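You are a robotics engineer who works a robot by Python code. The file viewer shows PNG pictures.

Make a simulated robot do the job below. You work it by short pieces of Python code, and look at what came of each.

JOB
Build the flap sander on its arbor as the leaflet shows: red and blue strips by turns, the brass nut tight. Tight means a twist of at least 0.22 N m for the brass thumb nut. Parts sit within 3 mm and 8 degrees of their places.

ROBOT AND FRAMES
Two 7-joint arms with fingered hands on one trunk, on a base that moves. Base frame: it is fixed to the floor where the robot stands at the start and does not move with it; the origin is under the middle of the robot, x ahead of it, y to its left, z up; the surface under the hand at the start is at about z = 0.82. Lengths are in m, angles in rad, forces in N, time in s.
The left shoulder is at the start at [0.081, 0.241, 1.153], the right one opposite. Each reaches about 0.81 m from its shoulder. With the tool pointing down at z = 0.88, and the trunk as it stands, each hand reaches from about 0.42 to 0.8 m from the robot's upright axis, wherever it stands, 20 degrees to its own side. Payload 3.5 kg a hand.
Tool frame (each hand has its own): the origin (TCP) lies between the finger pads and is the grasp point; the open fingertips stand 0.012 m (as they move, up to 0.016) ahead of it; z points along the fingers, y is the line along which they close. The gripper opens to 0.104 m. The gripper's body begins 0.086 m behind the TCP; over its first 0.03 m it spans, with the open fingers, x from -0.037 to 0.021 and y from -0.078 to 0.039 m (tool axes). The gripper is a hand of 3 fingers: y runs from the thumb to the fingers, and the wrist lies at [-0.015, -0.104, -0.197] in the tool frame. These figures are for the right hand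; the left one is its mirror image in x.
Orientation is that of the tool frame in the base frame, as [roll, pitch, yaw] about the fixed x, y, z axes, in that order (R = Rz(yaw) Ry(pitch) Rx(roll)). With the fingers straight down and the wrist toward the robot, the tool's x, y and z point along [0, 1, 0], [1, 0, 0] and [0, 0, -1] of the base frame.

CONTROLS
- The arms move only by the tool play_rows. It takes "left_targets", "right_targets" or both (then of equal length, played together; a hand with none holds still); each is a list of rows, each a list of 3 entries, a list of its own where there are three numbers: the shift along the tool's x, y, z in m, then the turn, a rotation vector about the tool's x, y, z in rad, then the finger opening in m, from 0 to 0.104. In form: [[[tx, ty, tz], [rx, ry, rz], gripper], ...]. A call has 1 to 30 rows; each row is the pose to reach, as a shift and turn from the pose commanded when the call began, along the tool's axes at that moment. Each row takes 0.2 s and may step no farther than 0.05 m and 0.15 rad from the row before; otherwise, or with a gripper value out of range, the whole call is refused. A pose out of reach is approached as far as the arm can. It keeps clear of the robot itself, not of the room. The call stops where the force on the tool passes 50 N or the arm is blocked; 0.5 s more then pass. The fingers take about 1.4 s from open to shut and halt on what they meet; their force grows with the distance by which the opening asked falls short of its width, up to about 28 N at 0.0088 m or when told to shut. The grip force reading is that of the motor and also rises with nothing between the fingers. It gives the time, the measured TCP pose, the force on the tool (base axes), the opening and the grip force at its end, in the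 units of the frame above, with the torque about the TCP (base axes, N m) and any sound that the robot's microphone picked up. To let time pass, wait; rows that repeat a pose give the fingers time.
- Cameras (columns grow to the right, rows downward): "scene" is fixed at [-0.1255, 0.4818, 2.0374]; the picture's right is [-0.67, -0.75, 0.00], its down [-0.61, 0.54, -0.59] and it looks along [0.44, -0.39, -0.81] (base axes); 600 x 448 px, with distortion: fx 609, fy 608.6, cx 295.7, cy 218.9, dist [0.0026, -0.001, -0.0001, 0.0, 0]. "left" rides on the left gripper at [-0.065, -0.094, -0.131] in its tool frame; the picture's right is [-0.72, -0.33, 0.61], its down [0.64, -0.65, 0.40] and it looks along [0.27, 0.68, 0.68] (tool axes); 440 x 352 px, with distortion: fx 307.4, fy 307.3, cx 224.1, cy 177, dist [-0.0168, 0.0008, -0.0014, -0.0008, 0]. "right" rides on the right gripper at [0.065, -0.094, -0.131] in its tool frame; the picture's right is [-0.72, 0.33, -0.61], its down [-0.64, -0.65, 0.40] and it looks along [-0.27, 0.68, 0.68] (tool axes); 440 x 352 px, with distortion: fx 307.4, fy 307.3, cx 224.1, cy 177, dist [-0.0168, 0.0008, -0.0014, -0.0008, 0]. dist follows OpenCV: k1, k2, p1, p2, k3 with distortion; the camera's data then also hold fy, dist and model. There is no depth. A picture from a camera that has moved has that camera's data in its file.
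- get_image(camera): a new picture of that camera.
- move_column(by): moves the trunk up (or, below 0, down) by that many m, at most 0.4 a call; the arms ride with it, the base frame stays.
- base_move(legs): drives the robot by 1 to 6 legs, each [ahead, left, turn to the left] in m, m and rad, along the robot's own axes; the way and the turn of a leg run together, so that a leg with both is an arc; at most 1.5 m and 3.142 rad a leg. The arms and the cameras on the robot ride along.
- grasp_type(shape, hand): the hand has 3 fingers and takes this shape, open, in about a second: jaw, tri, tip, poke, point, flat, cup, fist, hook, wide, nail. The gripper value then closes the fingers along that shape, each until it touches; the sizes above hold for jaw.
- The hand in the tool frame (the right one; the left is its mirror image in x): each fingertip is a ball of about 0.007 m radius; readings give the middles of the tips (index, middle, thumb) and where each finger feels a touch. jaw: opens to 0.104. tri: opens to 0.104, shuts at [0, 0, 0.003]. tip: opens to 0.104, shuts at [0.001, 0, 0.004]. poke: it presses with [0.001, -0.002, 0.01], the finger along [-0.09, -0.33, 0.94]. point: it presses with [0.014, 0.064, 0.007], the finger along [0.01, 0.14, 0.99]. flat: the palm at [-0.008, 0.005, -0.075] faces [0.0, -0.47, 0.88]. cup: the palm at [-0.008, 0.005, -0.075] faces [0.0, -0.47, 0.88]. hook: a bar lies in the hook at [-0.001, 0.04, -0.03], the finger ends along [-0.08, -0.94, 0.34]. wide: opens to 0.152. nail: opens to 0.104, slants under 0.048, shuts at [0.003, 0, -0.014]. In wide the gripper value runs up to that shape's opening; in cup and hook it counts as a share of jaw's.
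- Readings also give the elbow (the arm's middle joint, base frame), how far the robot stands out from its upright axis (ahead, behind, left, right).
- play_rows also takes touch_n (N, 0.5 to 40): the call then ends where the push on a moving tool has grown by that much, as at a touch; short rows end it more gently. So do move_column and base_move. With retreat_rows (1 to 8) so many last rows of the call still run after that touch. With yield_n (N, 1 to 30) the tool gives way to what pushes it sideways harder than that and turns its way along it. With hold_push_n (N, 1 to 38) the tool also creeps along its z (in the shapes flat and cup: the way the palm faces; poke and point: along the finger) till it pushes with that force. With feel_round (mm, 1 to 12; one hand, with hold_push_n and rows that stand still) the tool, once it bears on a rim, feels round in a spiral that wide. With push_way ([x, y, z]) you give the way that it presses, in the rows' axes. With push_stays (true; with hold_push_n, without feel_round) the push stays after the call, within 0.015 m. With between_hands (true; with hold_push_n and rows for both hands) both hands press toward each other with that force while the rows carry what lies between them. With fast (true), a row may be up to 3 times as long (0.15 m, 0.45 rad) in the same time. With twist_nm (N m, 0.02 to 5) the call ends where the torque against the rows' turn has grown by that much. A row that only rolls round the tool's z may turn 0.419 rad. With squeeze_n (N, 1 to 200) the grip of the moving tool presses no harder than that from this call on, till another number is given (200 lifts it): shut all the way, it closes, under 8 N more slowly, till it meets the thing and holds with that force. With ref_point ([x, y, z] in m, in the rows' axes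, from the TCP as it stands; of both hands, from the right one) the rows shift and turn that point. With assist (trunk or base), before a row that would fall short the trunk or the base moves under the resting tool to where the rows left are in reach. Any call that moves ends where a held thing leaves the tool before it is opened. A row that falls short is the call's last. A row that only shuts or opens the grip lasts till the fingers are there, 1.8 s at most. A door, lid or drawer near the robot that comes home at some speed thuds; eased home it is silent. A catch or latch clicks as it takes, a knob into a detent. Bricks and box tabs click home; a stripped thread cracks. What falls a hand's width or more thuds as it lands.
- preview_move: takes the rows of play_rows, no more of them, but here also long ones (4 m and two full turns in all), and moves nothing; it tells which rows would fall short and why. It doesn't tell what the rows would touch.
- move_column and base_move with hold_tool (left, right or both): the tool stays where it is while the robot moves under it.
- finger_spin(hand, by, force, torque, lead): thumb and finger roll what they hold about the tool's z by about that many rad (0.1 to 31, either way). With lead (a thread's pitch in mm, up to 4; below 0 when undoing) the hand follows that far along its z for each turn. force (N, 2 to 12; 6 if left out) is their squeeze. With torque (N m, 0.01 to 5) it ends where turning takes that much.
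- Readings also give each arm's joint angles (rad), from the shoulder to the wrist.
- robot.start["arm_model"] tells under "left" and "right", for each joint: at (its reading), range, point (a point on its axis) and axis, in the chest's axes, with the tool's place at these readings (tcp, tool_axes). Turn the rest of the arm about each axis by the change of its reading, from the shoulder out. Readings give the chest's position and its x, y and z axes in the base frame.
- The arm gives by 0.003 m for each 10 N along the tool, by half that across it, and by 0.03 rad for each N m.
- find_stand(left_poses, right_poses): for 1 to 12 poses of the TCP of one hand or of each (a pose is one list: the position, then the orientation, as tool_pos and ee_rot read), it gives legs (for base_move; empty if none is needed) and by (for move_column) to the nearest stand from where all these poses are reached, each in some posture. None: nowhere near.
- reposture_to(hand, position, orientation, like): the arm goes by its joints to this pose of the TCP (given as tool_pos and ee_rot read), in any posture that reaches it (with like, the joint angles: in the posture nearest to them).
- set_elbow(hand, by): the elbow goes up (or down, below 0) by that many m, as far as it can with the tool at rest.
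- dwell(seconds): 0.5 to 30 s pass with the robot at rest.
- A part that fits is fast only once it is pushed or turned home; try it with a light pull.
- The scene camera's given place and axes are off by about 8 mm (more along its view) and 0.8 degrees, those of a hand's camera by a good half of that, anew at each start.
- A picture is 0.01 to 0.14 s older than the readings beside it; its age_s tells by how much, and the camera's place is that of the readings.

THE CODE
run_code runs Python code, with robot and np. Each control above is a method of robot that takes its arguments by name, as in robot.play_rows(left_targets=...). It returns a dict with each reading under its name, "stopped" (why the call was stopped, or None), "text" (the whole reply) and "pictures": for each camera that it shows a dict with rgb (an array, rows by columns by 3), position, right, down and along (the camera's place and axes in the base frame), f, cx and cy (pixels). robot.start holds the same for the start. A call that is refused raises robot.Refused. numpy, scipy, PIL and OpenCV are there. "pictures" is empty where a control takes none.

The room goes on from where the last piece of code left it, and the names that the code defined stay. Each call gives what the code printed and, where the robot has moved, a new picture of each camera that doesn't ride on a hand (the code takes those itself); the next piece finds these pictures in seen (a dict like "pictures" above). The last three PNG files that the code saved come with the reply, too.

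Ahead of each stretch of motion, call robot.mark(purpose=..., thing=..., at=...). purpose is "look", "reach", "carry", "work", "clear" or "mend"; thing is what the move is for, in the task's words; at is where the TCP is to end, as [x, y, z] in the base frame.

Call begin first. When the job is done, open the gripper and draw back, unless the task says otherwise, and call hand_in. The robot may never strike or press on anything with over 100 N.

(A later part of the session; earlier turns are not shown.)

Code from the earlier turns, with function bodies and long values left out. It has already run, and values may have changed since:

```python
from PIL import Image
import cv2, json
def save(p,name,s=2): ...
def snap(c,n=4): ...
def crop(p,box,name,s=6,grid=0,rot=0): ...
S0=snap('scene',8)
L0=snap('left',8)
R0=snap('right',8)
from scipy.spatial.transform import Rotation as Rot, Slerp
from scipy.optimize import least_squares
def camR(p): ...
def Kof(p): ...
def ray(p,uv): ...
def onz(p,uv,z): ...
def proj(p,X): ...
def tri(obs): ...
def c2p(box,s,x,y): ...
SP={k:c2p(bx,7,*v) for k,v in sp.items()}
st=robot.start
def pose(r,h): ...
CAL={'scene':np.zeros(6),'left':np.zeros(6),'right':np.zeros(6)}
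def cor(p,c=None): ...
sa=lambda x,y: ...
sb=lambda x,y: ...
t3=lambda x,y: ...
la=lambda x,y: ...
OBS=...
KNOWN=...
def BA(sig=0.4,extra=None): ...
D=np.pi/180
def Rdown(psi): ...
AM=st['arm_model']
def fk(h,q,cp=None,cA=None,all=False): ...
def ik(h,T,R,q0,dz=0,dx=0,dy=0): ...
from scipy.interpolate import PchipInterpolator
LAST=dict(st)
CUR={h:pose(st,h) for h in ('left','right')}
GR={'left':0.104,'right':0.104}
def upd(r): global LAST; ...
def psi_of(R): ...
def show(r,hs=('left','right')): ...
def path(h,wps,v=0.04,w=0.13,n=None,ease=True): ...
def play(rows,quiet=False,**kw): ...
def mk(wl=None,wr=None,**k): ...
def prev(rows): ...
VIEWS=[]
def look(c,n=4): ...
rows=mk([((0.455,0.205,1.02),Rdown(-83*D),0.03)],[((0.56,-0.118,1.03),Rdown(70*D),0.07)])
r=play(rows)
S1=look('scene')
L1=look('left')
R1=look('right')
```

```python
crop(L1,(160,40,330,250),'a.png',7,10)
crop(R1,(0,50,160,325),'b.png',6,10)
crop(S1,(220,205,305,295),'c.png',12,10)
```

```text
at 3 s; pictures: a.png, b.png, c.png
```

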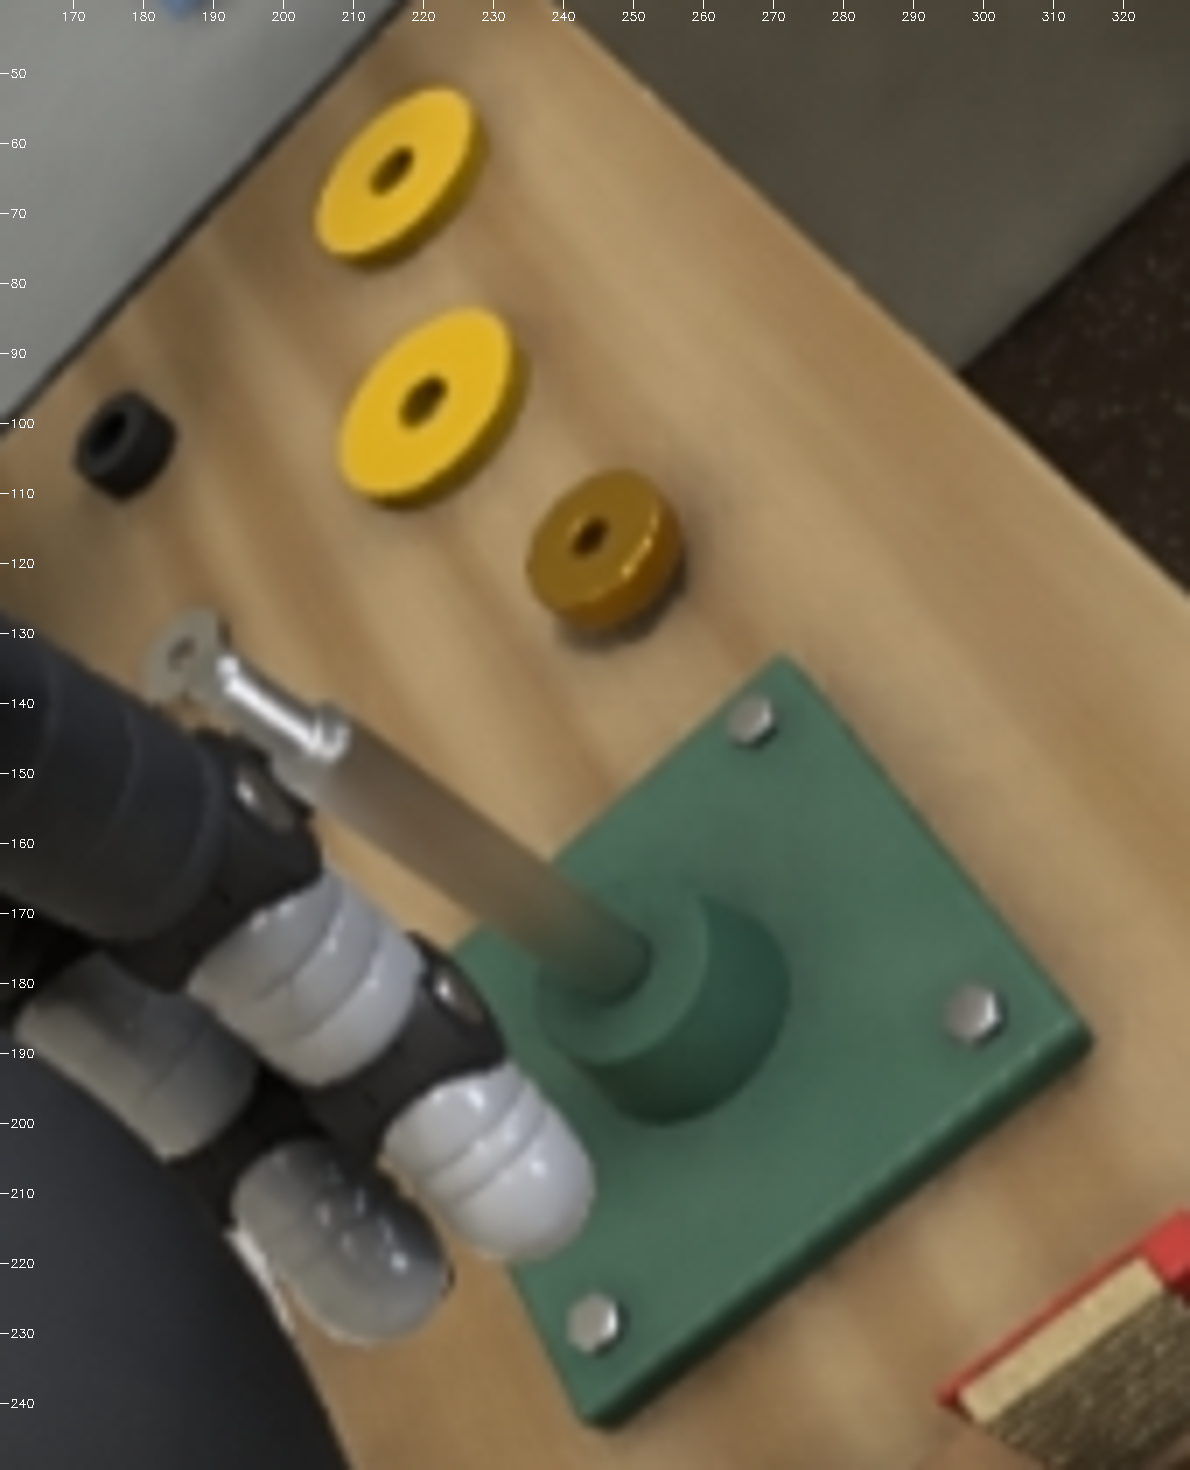

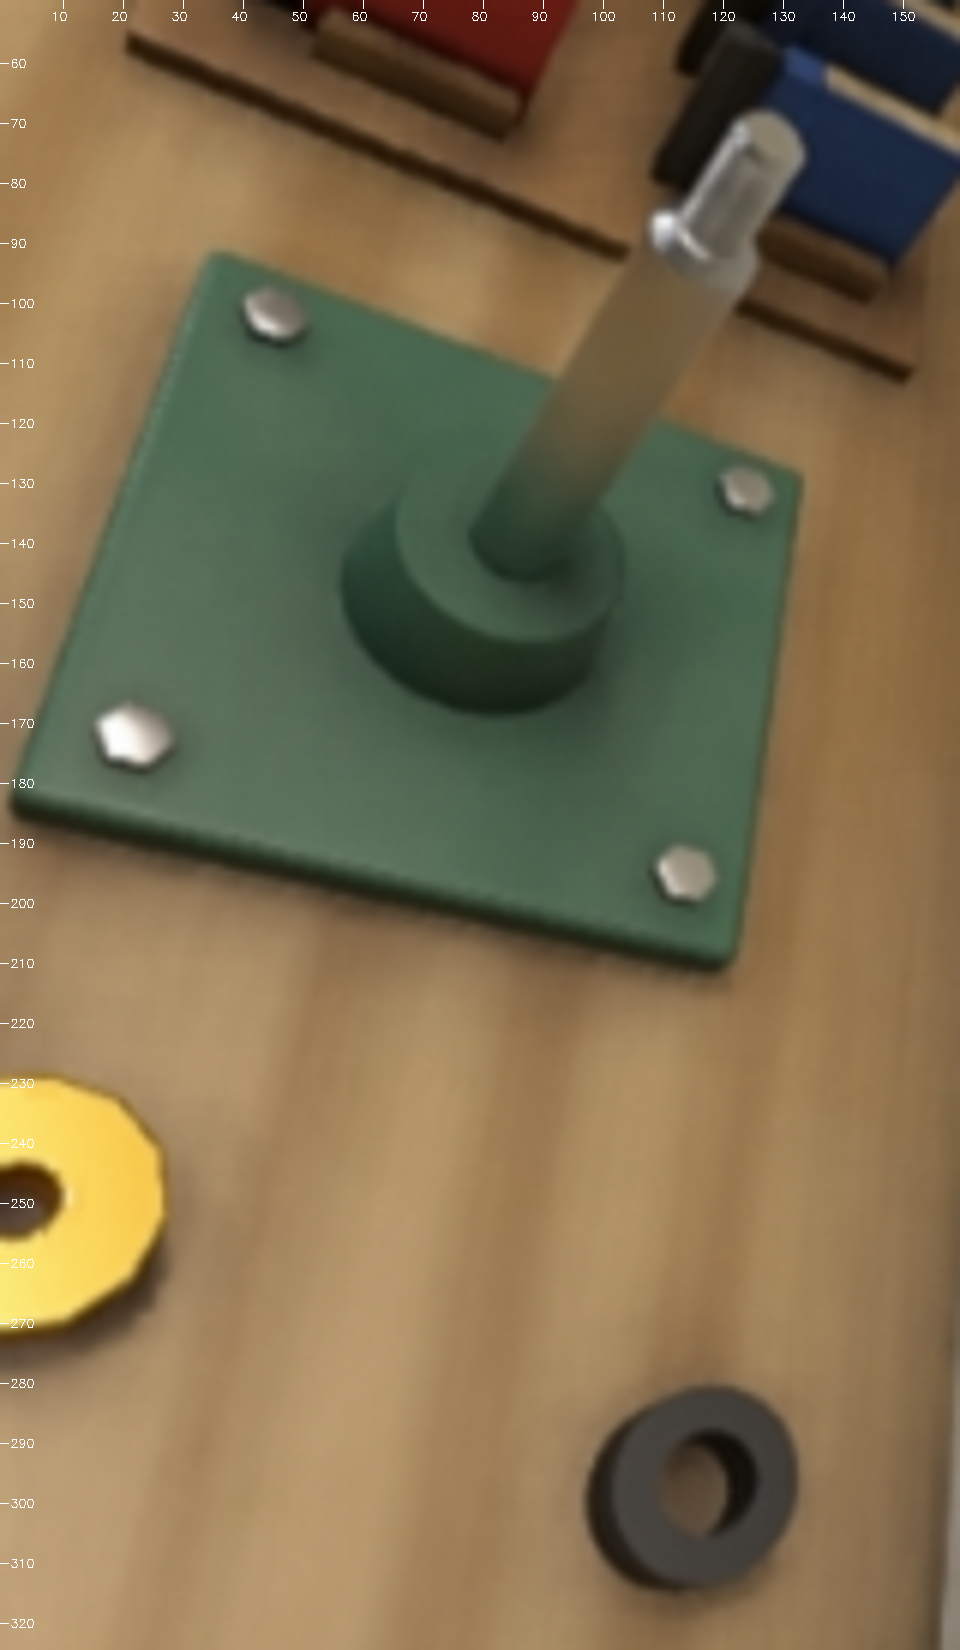

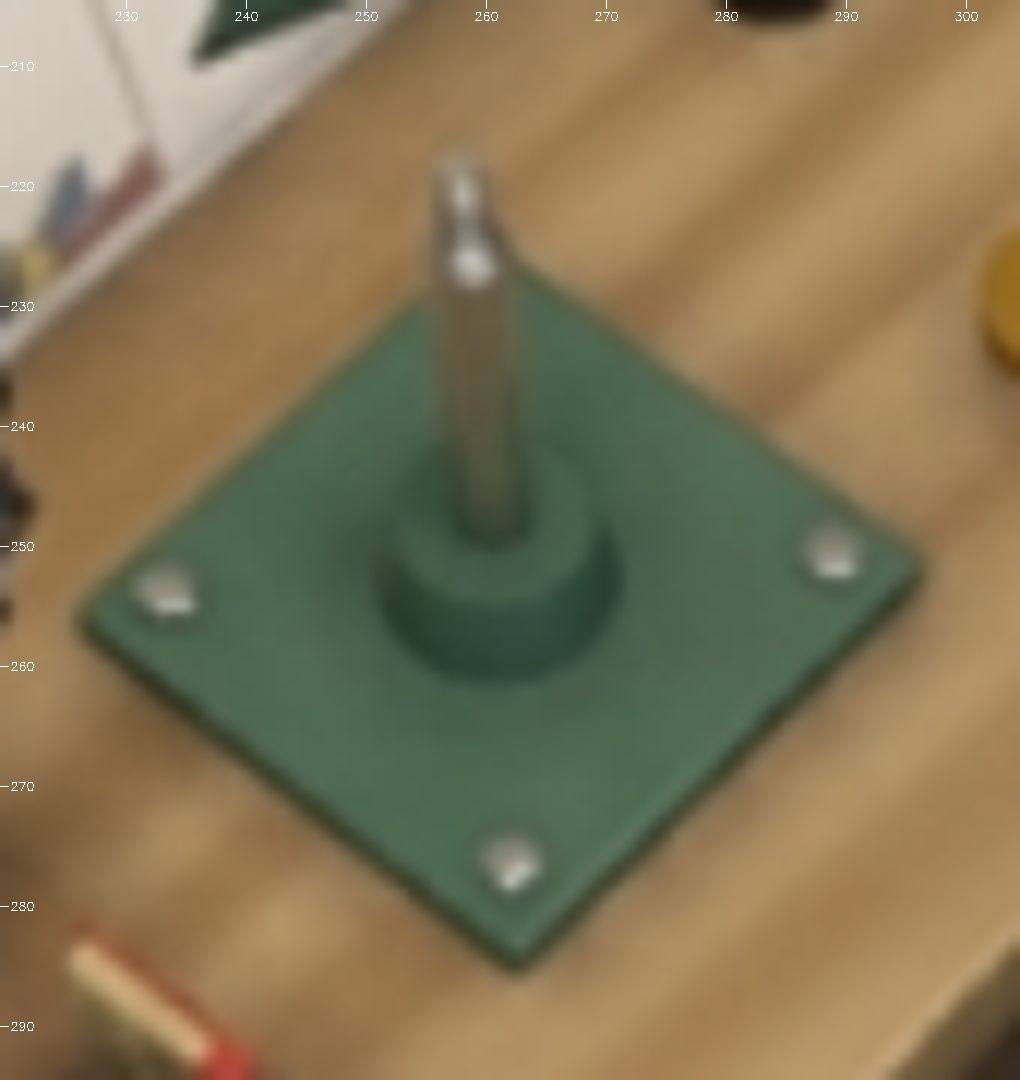

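```python
l1=lambda x,y:c2p((160,40),7,x,y); r1=lambda x,y:c2p((0,50),6,x,y); s1=lambda x,y:c2p((220,205),12,x,y)
def add(n,*o): OBS.setdefault(n,[]).extend(o)
OBS['bolt1']=[(S0,s1(166,590)),(L0,t3(1247,501)),(L1,l1(594,1322)),(R1,r1(746,489))]
add('bolt2',(S0,s1(832,553)),(L1,l1(751,718)),(R1,r1(134,735)))
add('bolt3',(S0,s1(511,862)),(L1,l1(972,1011)),(R1,r1(274,313)))
add('nut',(S0,SP['nut']),(L1,l1(589,536)));add('flA',(S0,SP['flA']),(L1,l1(423,402)),(R1,r1(17,1200)));add('flB',(S0,SP['flB']),(L1,l1(391,170)))
add('washer',(L1,l1(181,654)));add('ringB',(S0,SP['ringB']),(L1,l1(110,430)));add('ringA',(R1,r1(706,1485)))
add('atop',(S0,s1(458,163)),(R1,r1(768,143)))
add('nutic',(R1,t3(645,507)));add('p1l',(R1,t3(862,58)));add('p1r',(R1,t3(899,167)));add('p1t',(R1,t3(1003,33)));add('redic',(R1,t3(808,220)),(L1,t3(273,848)))
add('r1',(R1,t3(192,76)),(L1,t3(987,656)));add('r2',(L1,t3(1053,745)));add('r3',(L1,t3(1136,856)));add('r4',(L1,t3(1234,985)));add('b2',(L1,t3(832,905)));add('b3',(L1,t3(889,1014)))
KNOWN=KNOWN[4:]
PT=BA()
for k,v in PT.items(): print(k,v,[np.round(proj(cor(p),v)-uv,1).tolist() for p,uv in OBS[k]])
```

```text
rms 3.4105985629930697
scene [ 0.0106  0.0014 -0.0027 -0.0037 -0.0055  0.0067] [0.0051 0.0044 0.0024 0.0033 0.0036 0.0021]
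left [-0.0024 -0.0014 -0.0052 -0.0024  0.0048  0.0055] [0.0015 0.0017 0.0015 0.0036 0.0024 0.0018]
right [-0.0001 -0.0026  0.0087  0.0053 -0.0035 -0.0017] [0.0017 0.0016 0.0018 0.0038 0.0039 0.0019]
TL [0.6681 0.2377 1.1139] [[0.1, -0.5], [-0.0, 0.2]]
p1l [0.6431 0.214  1.023 ] [[-0.0, -0.4], [-0.3, -0.2], [-1.4, -0.0]]
p1r [0.6541 0.1407 1.0296] [[-0.1, 0.1], [0.1, 0.1], [0.1, -0.0]]
p1t [0.6615 0.1783 1.0769] [[0.0, 0.3], [-0.1, -0.2], [-0.0, 0.0]]
redic [0.6436 0.1375 0.9912] [[0.2, 1.0], [0.3, 1.0], [0.1, 0.2], [-1.0, 0.0]]
blueic [0.6569 0.0365 0.9927] [[0.1, -0.4], [-0.2, 0.0], [-0.1, 0.2]]
nutic [0.634  0.0342 0.9076] [[0.4, 0.1], [0.2, 0.1], [-0.1, -0.3], [0.1, 0.1]]
fl7 [ 0.6547 -0.0246  0.9608] [[0.2, 0.1], [-0.0, -0.0], [0.0, -0.0]]
bolt1 [0.5367 0.0832 0.8361] [[0.1, 0.1], [0.4, -0.2], [0.2, 0.2], [0.3, -0.1]]
ric2 [0.6796 0.0397 1.0762] [[0.0, 0.0], [0.0, -0.0]]
fic3 [ 0.6913 -0.0598  1.0772] [[0.0, 0.1], [0.0, -0.0]]
fic7 [ 0.6686 -0.0626  0.9929] [[-0.1, -0.1], [-0.0, 0.1]]
ric8 [ 0.6769 -0.1595  0.9979] [[0.2, 0.1], [0.0, -0.1]]
above [ 0.6422 -0.1258  0.8725] [[0.0, 0.0], [0.0, -0.0]]
p4l [ 0.6785 -0.0939  1.02  ] [[-0.2, -0.2], [-0.1, 0.1]]
p4r [ 0.6844 -0.1479  1.0293] [[0.1, 0.1], [0.0, -0.0]]
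BR [ 0.6413 -0.1871  0.8217] [[-0.2, -0.0], [0.0, 0.1]]
tcorner [ 0.7757 -0.3221  0.8411] [[-1.3, -0.1], [0.0, 0.4]]
hub [ 0.6933 -0.2625  0.8816] [[-0.1, -0.0], [0.0, 0.1]]
washer [ 0.5948 -0.1817  0.8293] [[0.1, -0.2], [-0.1, -0.1], [0.1, 0.0]]
ringA [ 0.5805 -0.1128  0.8348] [[0.2, 0.3], [0.7, -0.1], [-0.1, -0.2]]
r1 [0.4266 0.1521 0.8768] [[-0.2, 0.1], [-0.1, 0.1], [-0.5, 0.0], [-0.4, 0.0]]
r2 [0.4221 0.1885 0.8781] [[-0.1, -0.0], [0.1, 0.1], [-0.1, 0.0]]
r3 [0.4179 0.2253 0.8769] [[-0.1, 0.4], [-0.1, -0.1], [-0.0, -0.1]]
r4 [0.413  0.2616 0.879 ] [[0.1, -0.1], [-0.0, -0.3], [0.2, -0.0]]
r5 [0.408  0.2984 0.8798] [[-0.1, -0.0], [0.1, 0.0]]
r6 [0.403  0.3348 0.8814] [[0.1, 0.1], [-0.1, -0.0]]
b2 [0.5095 0.1989 0.8753] [[-0.2, 0.3], [-0.2, -0.4], [0.2, -0.2]]
b3 [0.5024 0.2356 0.8789] [[-0.6, -0.3], [0.2, 0.1], [0.1, -0.0]]
bolt2 [ 0.4568 -0.0196  0.8364] [[0.3, -0.4], [-0.1, 0.5], [-0.1, -0.1]]
bolt3 [0.4452 0.0716 0.8359] [[0.4, -0.3], [-0.0, 0.3], [-0.1, -0.1]]
nut [ 0.4694 -0.0935  0.8415] [[-0.0, -0.1], [0.1, -0.0]]
flA [ 0.4707 -0.1099  0.8955] [[-16.3, 9.0], [0.1, -5.6], [0.1, 0.1]]
flB [ 0.4775 -0.2902  0.8345] [[-0.1, -0.2], [0.2, -0.0]]
ringB [ 0.5925 -0.2799  0.8408] [[0.0, 0.0], [-0.0, 0.0]]
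atop [0.497  0.0317 0.9711] [[0.2, 0.2], [0.1, -0.0]]
at 3 s; pictures: none, as the robot has not moved
```

```python
o=OBS['flA'].pop(); OBS['nut'].append(o)
OBS['redic'].pop(); OBS['p1l'].pop()
PT=BA()
for k in ['bolt1','bolt2','bolt3','nut','flA','flB','ringA','ringB','washer','hub','atop','r1','r2','r3','r4','r5','r6','b2','b3','BR']: v=PT[k];print(k,v,[np.round(proj(cor(p),v)-uv,1).tolist() for p,uv in OBS[k]])
print((PT['bolt1']+PT['bolt2'])/2)
# fingertips through camera pose
def toolcam(p):
    h=p['cam']; t,R=pose(p['read'],h); return R.T@(p['position']-t),R.T@camR(p)
for p in (L0,L1,R0,R1):
    h=p['cam'];t,R=pose(p['read'],h)
    print(h,[proj(cor(p),t+R@f) for f in p['read'][h+'_fingertips'][:2]])
    c=cor(p); print('   true mount by reading',R.T@(c['position']-t))
print(l1(524,1190),l1(374,1270))
for p in (L0,L1,R0,R1):
    h=p['cam'];rd=p['read'];t,R=pose(rd,h)
    T,RR=fk(h,rd[h+'_joint angles'],np.array(rd['chest position']),np.array(rd['chest axes']).T)
    print(h,'reading-fk',t-T,'cam in fk tool',RR.T@(p['position']-T), rd['robot x, y, heading'],rd['chest position'])
```

```text
rms 0.5284377946438229
scene [ 0.0073  0.0009 -0.0036 -0.004  -0.003   0.0054] [0.0047 0.0043 0.0024 0.0032 0.0033 0.002 ]
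left [-0.0029 -0.0003 -0.0037 -0.001   0.0073  0.0027] [0.0014 0.0016 0.0015 0.0033 0.0024 0.0017]
right [-0.001  -0.0039  0.0079  0.0021 -0.0007 -0.0021] [0.0016 0.0015 0.0016 0.0033 0.0035 0.002 ]
bolt1 [0.5367 0.0833 0.8359] [[-0.0, 0.1], [0.3, 0.1], [-0.1, 0.1], [0.2, -0.0]]
bolt2 [ 0.4565 -0.0193  0.8363] [[0.1, -0.3], [0.0, 0.2], [-0.1, -0.0]]
bolt3 [0.4452 0.0718 0.8358] [[0.2, -0.2], [-0.0, 0.2], [-0.1, -0.1]]
nut [ 0.4701 -0.0954  0.839 ] [[0.1, -0.1], [0.1, 0.1], [0.0, -0.0]]
flA [ 0.4978 -0.1924  0.8314] [[-0.0, -0.0], [0.0, -0.0]]
flB [ 0.4781 -0.292   0.8326] [[-0.1, -0.1], [0.1, -0.0]]
ringA [ 0.5802 -0.1129  0.8349] [[0.1, 0.3], [0.7, -0.1], [-0.1, -0.2]]
ringB [ 0.5936 -0.2821  0.8382] [[0.1, 0.1], [-0.1, 0.0]]
washer [ 0.595  -0.1824  0.8276] [[0.1, 0.0], [0.0, -0.1], [0.1, -0.1]]
hub [ 0.6932 -0.2633  0.8814] [[-0.0, -0.0], [0.0, 0.0]]
atop [0.4965 0.0318 0.9714] [[0.4, 0.3], [0.1, -0.0]]
r1 [0.4268 0.1522 0.8768] [[-0.3, 0.0], [-0.2, 0.3], [-0.5, 0.1], [-0.4, -0.1]]
r2 [0.4225 0.1882 0.8772] [[-0.1, -0.1], [0.1, 0.1], [-0.1, 0.0]]
r3 [0.4182 0.225  0.876 ] [[-0.1, 0.3], [-0.1, -0.1], [-0.0, -0.1]]
r4 [0.4134 0.2613 0.8778] [[0.1, -0.2], [0.0, -0.4], [0.2, 0.0]]
r5 [0.4085 0.2982 0.878 ] [[-0.1, -0.0], [0.1, 0.0]]
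r6 [0.4035 0.3346 0.8795] [[0.1, 0.1], [-0.1, -0.0]]
b2 [0.5097 0.1987 0.8743] [[-0.2, 0.3], [-0.1, -0.3], [0.1, -0.2]]
b3 [0.5027 0.2353 0.8779] [[-0.5, -0.4], [0.2, 0.1], [0.0, -0.0]]
BR [ 0.6409 -0.1876  0.8218] [[-0.2, -0.0], [0.0, 0.1]]
[0.4966 0.032  0.8361]
left [array([214.1861, 167.6976]), array([197.2987, 181.0208])]
   true mount by reading [-0.0631 -0.0959 -0.1368]
left [array([232.5384, 213.2728]), array([210.1398, 223.6484])]
   true mount by reading [-0.0666 -0.0942 -0.1377]
right [array([240.6617, 173.7313]), array([256.8174, 187.8503])]
   true mount by reading [ 0.0666 -0.0861 -0.1276]
right [array([228.4053, 193.107 ]), array([246.9075, 209.1847])]
   true mount by reading [ 0.0659 -0.0845 -0.1292]
[234.3571 209.5   ] [212.9286 220.9286]
left reading-fk [ 0.0006  0.0003 -0.0009] cam in fk tool [-0.064  -0.0936 -0.1316] [0.0009, -0.0005, -0.001] [0.0609, 0.0003, 1.1562]
left reading-fk [0.0001 0.0014 0.0006] cam in fk tool [-0.0673 -0.0941 -0.134 ] [0.0009, -0.0005, -0.001] [0.0624, 0.0005, 1.1533]
right reading-fk [0.0009 0.0004 0.0002] cam in fk tool [ 0.0657 -0.0932 -0.1321] [0.0009, -0.0005, -0.001] [0.0609, 0.0003, 1.1562]
right reading-fk [-0.0006 -0.0012  0.0003] cam in fk tool [ 0.0648 -0.0934 -0.134 ] [0.0009, -0.0005, -0.001] [0.0624, 0.0005, 1.1533]
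at 3 s; pictures: none, as the robot has not moved
```

```python
r=robot.dwell(seconds=0.5); upd(r); show(r)
for h in ('left','right'):
    p=robot.get_image(camera=h)['pictures'][h]; t,R=pose(r,h); print(p['position'],R.T@(p['position']-t),r[h+'_fingertips'],r[h+'_joint angles'])
print(L1['position'],R1['position'],r['chest position'])
```

```text
t 3.6 stopped None
  left [0.4554 0.2061 1.0203] psi -83.0 z [-0.0013 -0.0058 -1.    ] F [0.0, 0.3, -0.6] M [0.0, 0.0, -0.01] w 0.0302 g 0.0
  right [ 0.5595 -0.1188  1.0302] psi 70.1 z [ 0.0013 -0.0022 -1.    ] F [0.6, 0.4, 0.8] M [-0.02, -0.05, 0.01] w 0.0706 g 0.0
   left_mean force: [0.46, -0.18, -0.04] | right_mean force: [-0.25, 0.13, -0.2]
[0.3779 0.2909 1.1526] [-0.0668 -0.0929 -0.1327] [[-0.0058, 0.0222, 0.0041], [0.0112, 0.0232, 0.004], [-0.0004, -0.0227, 0.0021]] [1.414, 0.984, -0.913, 1.885, 1.873, -1.442, -0.567]
[ 0.4669 -0.183   1.1637] [ 0.0649 -0.0921 -0.1335] [[0.0057, 0.0417, 0.0038], [-0.011, 0.042, 0.004], [0.0, -0.0434, 0.0025]] [1.482, 0.548, -0.885, 1.504, 1.522, -1.485, -0.367]
[0.3775 0.2909 1.1534] [ 0.467  -0.1831  1.1637] [0.0624, 0.0005, 1.1533]
at 4 s; pictures: scene
```

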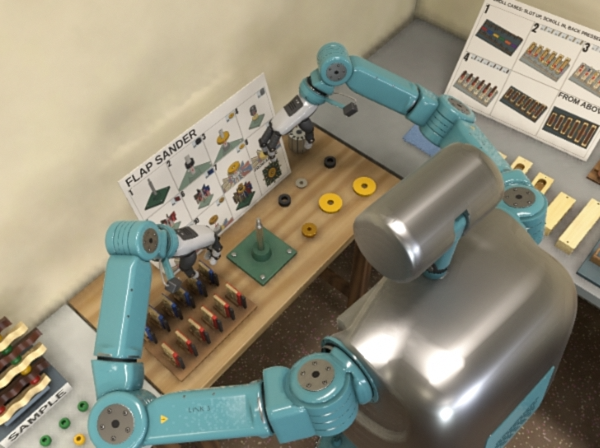

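```python
NOM={h:toolcam(p) for h,p in (('left',L0),('right',R0))}
def bytool(p):
    h=p['cam']; t,R=pose(p['read'],h); m,Rm=NOM[h]; q=dict(p); q['position']=t+R@m; q['right'],q['down'],q['along']=(R@Rm).T; return q
OBS0=OBS; CAL0={k:v.copy() for k,v in CAL.items()}
mp={id(p):bytool(p) for p in (L0,L1,R0,R1)}
OBS={k:[(mp.get(id(p),p),uv) for p,uv in v] for k,v in OBS0.items()}
PT2=BA()
for k in ['bolt1','bolt2','bolt3','ringA','atop']: print(k,PT2[k],PT[k])
CAL1={k:v.copy() for k,v in CAL.items()}
OBS=OBS0; CAL=dict(CAL0)
L1b=look('left');R1b=look('right')
crop(L1b,(190,170,290,300),'a.png',9,10)
crop(R1b,(150,150,280,350),'b.png',6,10)
for p in (L1b,R1b):
    h=p['cam'];t,R=pose(p['read'],h)
    print(h,[proj(cor(p),t+R@f) for f in p['read'][h+'_fingertips']],[proj(cor(bytool(p),CAL1[h]),t+R@f) for f in p['read'][h+'_fingertips']])
```

```text
rms 0.5263189132345978
scene [ 0.0042  0.0001 -0.0072 -0.0052 -0.0004  0.0089] [0.0043 0.0043 0.0023 0.0032 0.003  0.002 ]
left [-0.0019 -0.0011 -0.0014 -0.0001  0.0081  0.0067] [0.0014 0.0016 0.0014 0.0032 0.0024 0.0018]
right [-0.     -0.0008  0.0096  0.0027  0.0017  0.0036] [0.0016 0.0014 0.0016 0.0031 0.0035 0.002 ]
bolt1 [0.539  0.0822 0.8307] [0.5367 0.0833 0.8359]
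bolt2 [ 0.458  -0.0207  0.831 ] [ 0.4565 -0.0193  0.8363]
bolt3 [0.4469 0.071  0.8307] [0.4452 0.0718 0.8358]
ringA [ 0.5819 -0.1155  0.8301] [ 0.5802 -0.1129  0.8349]
atop [0.4986 0.0304 0.9671] [0.4965 0.0318 0.9714]
left [array([230.8043, 207.6473]), array([210.9755, 222.8618]), array([250.9441, 274.0666])] [array([230.8449, 205.7156]), array([210.7644, 221.18  ]), array([251.3366, 272.5593])]
right [array([228.6615, 193.1357]), array([247.1579, 209.2287]), array([178.6429, 332.3839])] [array([229.8796, 185.9951]), array([248.5438, 202.3034]), array([180.4241, 324.0252])]
at 4 s; pictures: a.png, b.png
```

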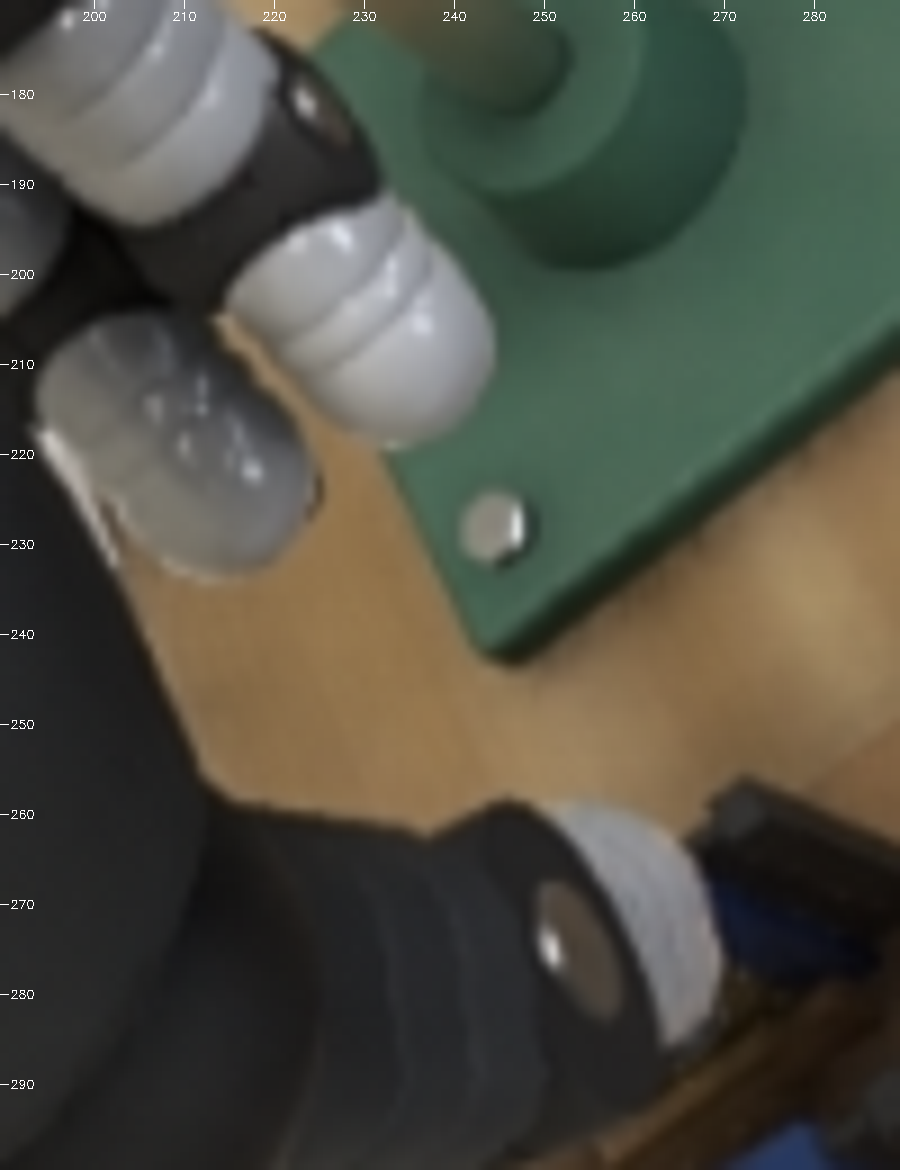

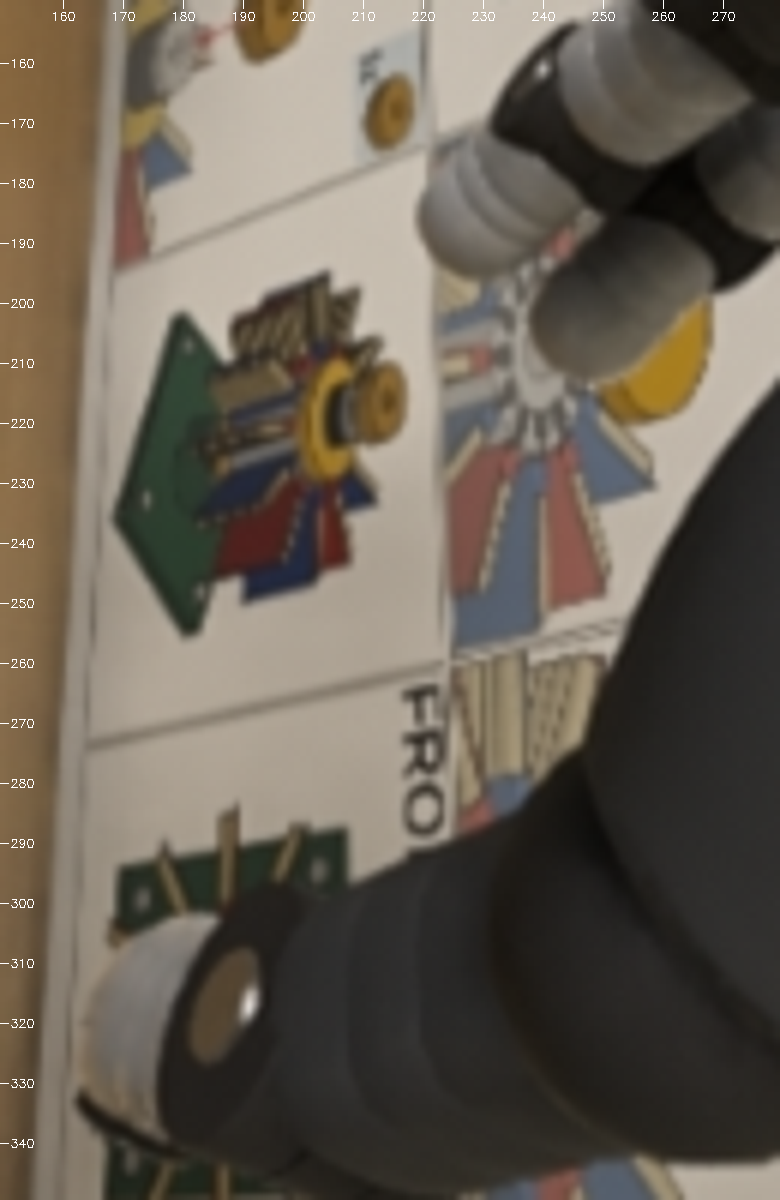

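```python
from scipy.ndimage import map_coordinates, gaussian_filter
def fix(p):
    if p['cam']!='scene':
        p.setdefault('given',{k:np.array(p[k]) for k in ('position','right','down','along')})
        q=bytool(p)
        for k in ('position','right','down','along'): p[k]=q[k]
    return p
for p in VIEWS: fix(p)
OBS=OBS0; CAL=dict(CAL1)
def look(c,n=4):
    p=snap(c,n); p['cam']=c; p['read']={k:v for k,v in LAST.items() if k not in('pictures','text','arm_model')}; VIEWS.append(fix(p)); return p
def tipk(p,i,uv,s=0.8):
    h=p['cam'];t,R=pose(p['read'],h); KNOWN.append((p,t+R@p['read'][h+'_fingertips'][i],np.array(uv),s))
tipk(L0,0,(214.2,169.5));tipk(L0,1,(197.5,184.7));tipk(R0,0,(237.5,169.2));tipk(R0,1,(255,185.7))
tipk(L1b,0,(233.8,208.6));tipk(L1b,1,(214.8,223.4));tipk(R1b,0,(228.8,185.8));tipk(R1b,1,(247.7,203.2))
PT=BA()
print([np.round(proj(cor(p),X)-uv,1) for p,X,uv,s in KNOWN])
for k in ['bolt1','bolt2','bolt3','nut','flA','flB','ringA','ringB','washer','hub','atop','r1','r4','BR']: v=PT[k];print(k,v,[np.round(proj(cor(p),v)-uv,1).tolist() for p,uv in OBS[k]])
def lin(p):
    if '_lin' not in p: p['_lin']=(p['rgb'].astype(np.float32)/255)**1.0
    return p['_lin']
def find_edges(p,uv,nrm,rng):
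    s=np.arange(-rng-1,rng+1.01,0.25); pts=uv[:,None,:]+s[None,:,None]*nrm[:,None,:]
    im=lin(p); prof=np.stack([map_coordinates(im[...,c],[pts[...,1],pts[...,0]],order=3,mode='nearest') for c in range(3)],-1)
    g=np.linalg.norm(prof[:,4:]-prof[:,:-4],axis=2); ss=s[2:-2]
    gw=g*np.exp(-0.5*(ss/(rng*0.9))**2); j=np.clip(gw.argmax(1),1,len(ss)-2); ii=np.arange(len(uv))
    for _ in range(3): j=np.clip(j+(g[ii,j+1]>g[ii,j]).astype(int)-(g[ii,j-1]>g[ii,j]).astype(int),1,len(ss)-2)
    a,b,c=g[ii,j-1],g[ii,j],g[ii,j+1]; den=a-2*b+c
    off=np.where(den<-1e-9,0.5*(a-c)/np.minimum(den,-1e-9),0); d=ss[j]+np.clip(off,-1,1)*.25
    ok=(j>1)&(j<len(ss)-2)&(uv[:,0]>2)&(uv[:,1]>2)&(uv[:,0]<im.shape[1]-3)&(uv[:,1]<im.shape[0]-3)
    return d,b*ok
def circ(c,r,a0=0,a1=2*np.pi,n=40):
    a=np.linspace(a0,a1,n,endpoint=False)+(a1-a0)/n/2; X=np.c_[c[0]+r*np.cos(a),c[1]+r*np.sin(a),np.full(n,c[2])]
    return X,np.c_[-np.sin(a),np.cos(a),0*a]
def seg(A,B,n=10):
    A=np.array(A,float);B=np.array(B,float);u=(np.arange(n)+.5)/n; return A+u[:,None]*(B-A),np.tile((B-A)/np.linalg.norm(B-A),(n,1))
def azi(q,c): return np.arctan2(q['position'][1]-c[1],q['position'][0]-c[0])
def efit(model,x0,views,rngs=(3,2,1.2,1.2),prior=None,gmin=0.04,masks=None,verbose=True):
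    """model(x,q)-> list of (X,T); views: pictures (uncorrected)"""
    x=np.array(x0,float); Q=[p if p.get('done') else cor(p) for p in views]
    def pts(x,q):
        L=model(x,q); return np.concatenate([l[0] for l in L]),np.concatenate([l[1] for l in L])
    for rng in rngs:
        dat=[]
        for k,(p,q) in enumerate(zip(views,Q)):
            X,T=pts(x,q); uv=proj(q,X); t=proj(q,X+1e-4*T)-uv; t/=np.linalg.norm(t,axis=1)[:,None]; nr=np.c_[-t[:,1],t[:,0]]
            d,g=find_edges(p,uv,nr,rng); w=np.clip((g-gmin)/0.08,0,1)
            if masks and masks[k] is not None: w=w*masks[k](uv)
            dat.append((uv+d[:,None]*nr,nr,w))
        def f(x):
            r=[((proj(q,pts(x,q)[0])-e)*nr).sum(1)*w for q,(e,nr,w) in zip(Q,dat)]
            if prior is not None: r.append(prior(x))
            return np.concatenate(r)
        s=least_squares(f,x,loss='cauchy',f_scale=0.3*max(1,rng/1.5),x_scale=1e-3,diff_step=None); x=s.x
    if verbose:
        ww=np.concatenate([d[2] for d in dat]); rr=s.fun[:len(ww)]
        print('fit',np.round(x,5),'n',int((ww>.3).sum()),'mad %.2f'%np.median(np.abs(rr[ww>.3])))
    return x
def overlay(p,curves,name=None,s=8,m=12,box=None,col=(0,255,255)):
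    q=p if p.get('done') else cor(p); uv=np.concatenate([proj(q,c[0] if isinstance(c,tuple) else np.reshape(c,(-1,3))) for c in curves]); H,W=p['rgb'].shape[:2]
    if box is None: box=(int(max(0,uv[:,0].min()-m)),int(max(0,uv[:,1].min()-m)),int(min(W,uv[:,0].max()+m)),int(min(H,uv[:,1].max()+m)))
    im=Image.fromarray(p['rgb']).crop(box); a=np.array(im.resize((im.width*s,im.height*s),Image.BICUBIC))
    for u,v in uv: cv2.circle(a,(int((u-box[0]+.5)*s),int((v-box[1]+.5)*s)),1,col,-1)
    if name: Image.fromarray(a).save(name)
    return a
def sheet(ims,name):
    H=max(i.shape[0] for i in ims); Image.fromarray(np.concatenate([np.pad(i,((0,H-i.shape[0]),(0,4),(0,0))) for i in ims],1)).save(name)
def ringm(x,q):  # cx,cy,ztop,ro,ri,h
    c=x[:3];a=azi(q,c)
    return [circ(c,x[3]),circ(c,x[4],n=24),circ(c-[0,0,x[5]],x[3],a-1.2,a+1.2,14)]
PART={}
for k,vs,ro,ri,h in (('ringA',[R0,R1b,S0],.014,.0068,.012),('ringB',[L1b,S0],.014,.0068,.012),('flA',[L1b,S0],.027,.0068,.006),('flB',[L1b,S0],.027,.0068,.006),('washer',[R0,S0],.014,.0045,.003),('nut',[L1b,R1b,S0],.017,.004,.012)):
    x0=np.r_[PT[k],ro,ri,h]; print(k); PART[k]=efit(ringm,x0,vs,prior=lambda x:(x-x0)/0.005)
sheet([overlay(R1b,ringm(PART['ringA'],cor(R1b))),overlay(L1b,ringm(PART['flA'],cor(L1b))),overlay(L1b,ringm(PART['nut'],cor(L1b))),overlay(R0,ringm(PART['washer'],cor(R0)))],'a.png')
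```

```text
rms 0.6010315853672651
scene [ 0.0039 -0.0014 -0.0071 -0.0056 -0.0001  0.0093] [0.0041 0.0043 0.0021 0.003  0.0029 0.0019]
left [-0.0039 -0.0029 -0.0023 -0.0021  0.0105  0.0072] [0.0006 0.0007 0.0009 0.002  0.002  0.0015]
right [ 0.     -0.0013  0.0081  0.0028  0.0039  0.0035] [0.0007 0.0007 0.001  0.0023 0.0026 0.0017]
[array([0.3, 0.3]), array([-0.4,  0.2]), array([0.4, 1.7]), array([ 0.1, -0.1]), array([0.1, 0.6]), array([-1.1, -1.7]), array([-0.5, -0.7]), array([-1.6, -0.2]), array([0.3, 0.9]), array([-0.1, -0.4])]
bolt1 [0.5389 0.0819 0.8323] [[-0.0, 0.1], [0.3, 0.1], [-0.1, 0.1], [0.2, -0.0]]
bolt2 [ 0.4579 -0.0209  0.8325] [[0.1, -0.2], [-0.0, 0.2], [-0.1, -0.0]]
bolt3 [0.4468 0.0707 0.8323] [[0.3, -0.2], [-0.0, 0.2], [-0.1, -0.1]]
nut [ 0.4713 -0.0975  0.8349] [[0.1, -0.0], [0.0, 0.0], [0.0, -0.0]]
flA [ 0.4989 -0.1957  0.8264] [[0.0, 0.0], [-0.0, 0.0]]
flB [ 0.4787 -0.2961  0.8271] [[-0.0, -0.0], [0.0, -0.0]]
ringA [ 0.5818 -0.1157  0.8312] [[0.1, 0.3], [0.5, -0.1], [-0.1, -0.2]]
ringB [ 0.5953 -0.2869  0.8323] [[0.2, 0.2], [-0.2, 0.1]]
washer [ 0.5971 -0.1864  0.822 ] [[0.1, 0.1], [0.0, -0.1], [0.0, -0.1]]
hub [ 0.698  -0.2707  0.8726] [[0.1, 0.0], [-0.0, -0.0]]
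atop [0.4983 0.0301 0.9686] [[0.4, 0.3], [0.2, -0.0]]
r1 [0.4287 0.1515 0.8738] [[-0.2, 0.0], [-0.2, 0.3], [-0.3, 0.1], [-0.3, -0.1]]
r4 [0.4157 0.2613 0.8753] [[0.1, -0.2], [0.0, -0.5], [0.2, 0.0]]
BR [ 0.6437 -0.192   0.8157] [[-0.2, -0.0], [0.0, 0.1]]
ringA
fit [ 0.5817 -0.1152  0.8318  0.016   0.0055  0.0128] n 191 mad 0.22
ringB
fit [ 0.5958 -0.2867  0.8331  0.0157  0.0077  0.0137] n 149 mad 0.15
flA
fit [ 0.4984 -0.1945  0.8285  0.0293  0.0079  0.0002] n 156 mad 0.20
flB
fit [ 0.478  -0.295   0.8288  0.0293  0.0077  0.0001] n 156 mad 0.20
washer
fit [ 0.5966 -0.1863  0.823   0.015   0.0051  0.    ] n 151 mad 0.08
nut
fit [ 0.4713 -0.0975  0.835   0.0184  0.0055  0.013 ] n 178 mad 0.26
at 4 s; pictures: a.png
```

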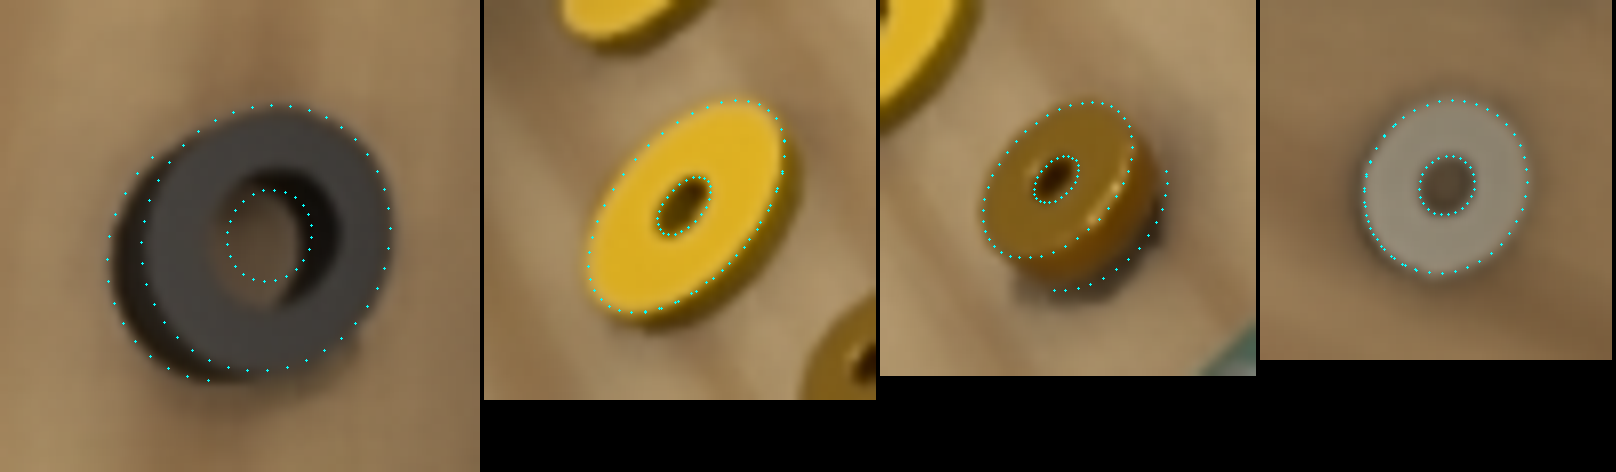

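```python
Rg=Rdown(70*D)
tg=np.array([0.5817,-0.1153,0.868])+0.0025*Rg[:,0]
r=play(mk(None,[(tg+[-0.004,0,0.05],Rg,0.048),(tg,Rg,0.048)]))
R2=look('right'); print(r['right_fingertips'])
t,R=pose(r,'right'); print(R.T@(R2['given']['position']-t),R.T@camR(R2['given']))
overlay(R2,ringm(PART['ringA'],cor(R2)),'a.png',s=3,box=(0,0,440,352))
```

```text
t 5.1 stopped None
  right [ 0.5781 -0.1131  0.8672] psi 70.1 z [ 0.0013 -0.0022 -1.    ] F [0.1, 1.1, -0.1] M [0.0, -0.01, -0.02] w 0.0462 g 0.0
   right joints allow a turn about the tool's z of: [3.142, -0.873]
[[0.0063, 0.0287, 0.004], [-0.0104, 0.0303, 0.0046], [0.0001, -0.0297, 0.0033]]
[ 0.0634 -0.0943 -0.1332] [[-0.7189 -0.6406 -0.2697]
 [ 0.3253 -0.653   0.684 ]
 [-0.6143  0.404   0.6778]]
at 5 s; pictures: scene, a.png
```

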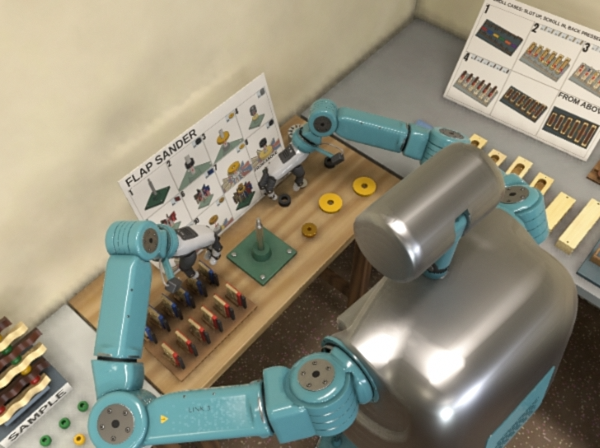

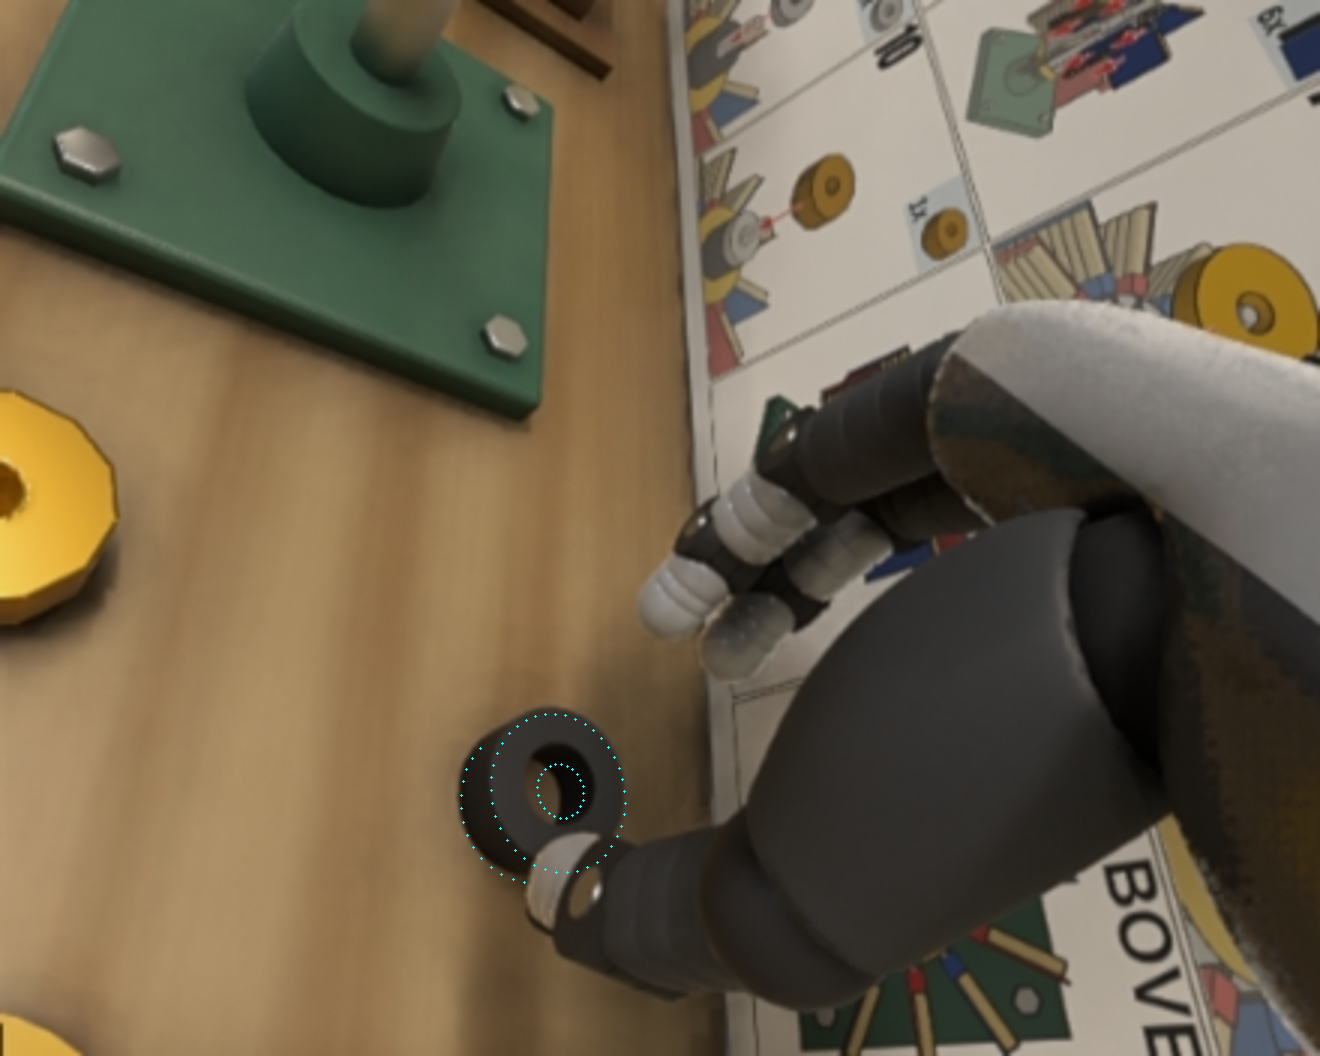

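```python
LP=np.array([PT[k] for k in ['TL','p1l','p1r','p1t','redic','blueic','nutic','fl7','ric2','fic3','fic7','ric8','above','p4l','p4r','BR']])
lc=LP.mean(0); ln=np.linalg.svd(LP-lc)[2][2]; ln*=-np.sign(ln[0]); print(lc,ln,np.round((LP-lc)@ln*1e3,1))
lu=np.cross([0,0,1],ln); lu/=np.linalg.norm(lu); lv=np.cross(ln,lu)
def gray(p):
    if '_g' not in p: p['_g']=p['rgb'].astype(np.float32).mean(2)
    return p['_g']
def rect(p,c,eu,ev,us,vs):
    U,V=np.meshgrid(us,vs); X=c+U[...,None]*eu+V[...,None]*ev; q=cor(p); uv=proj(q,X.reshape(-1,3)).reshape(*U.shape,2).astype(np.float32)
    dep=(X-q['position'])@np.array(q['along']); uv[dep<0.02]=-100
    return cv2.remap(p['rgb'],uv[...,0],uv[...,1],cv2.INTER_CUBIC,borderValue=0)
us=np.arange(-.24,.24,.0007);vs=np.arange(.16,-.2,-.0007)
RL=[R0,R1b,R2,L0,L1b,S0]
ims=[rect(p,lc,lu,lv,us,vs) for p in RL]
Image.fromarray(np.concatenate([np.concatenate(ims[:2],1),np.concatenate(ims[2:4],1),np.concatenate(ims[4:],1)],0)).save('a.png')
crop(R2,(0,0,230,220),'b.png',6,10)
```

```text
[0.6643 0.0072 0.9957] [-0.9619 -0.1078  0.2511] [-3.3  0.6  0.5  1.3  1.4 -0.2  0.9  0.6 -0.8 -1.4 -0.4  1.9  1.5  0.1  1.2 -3.9]
at 5 s; pictures: a.png, b.png
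```

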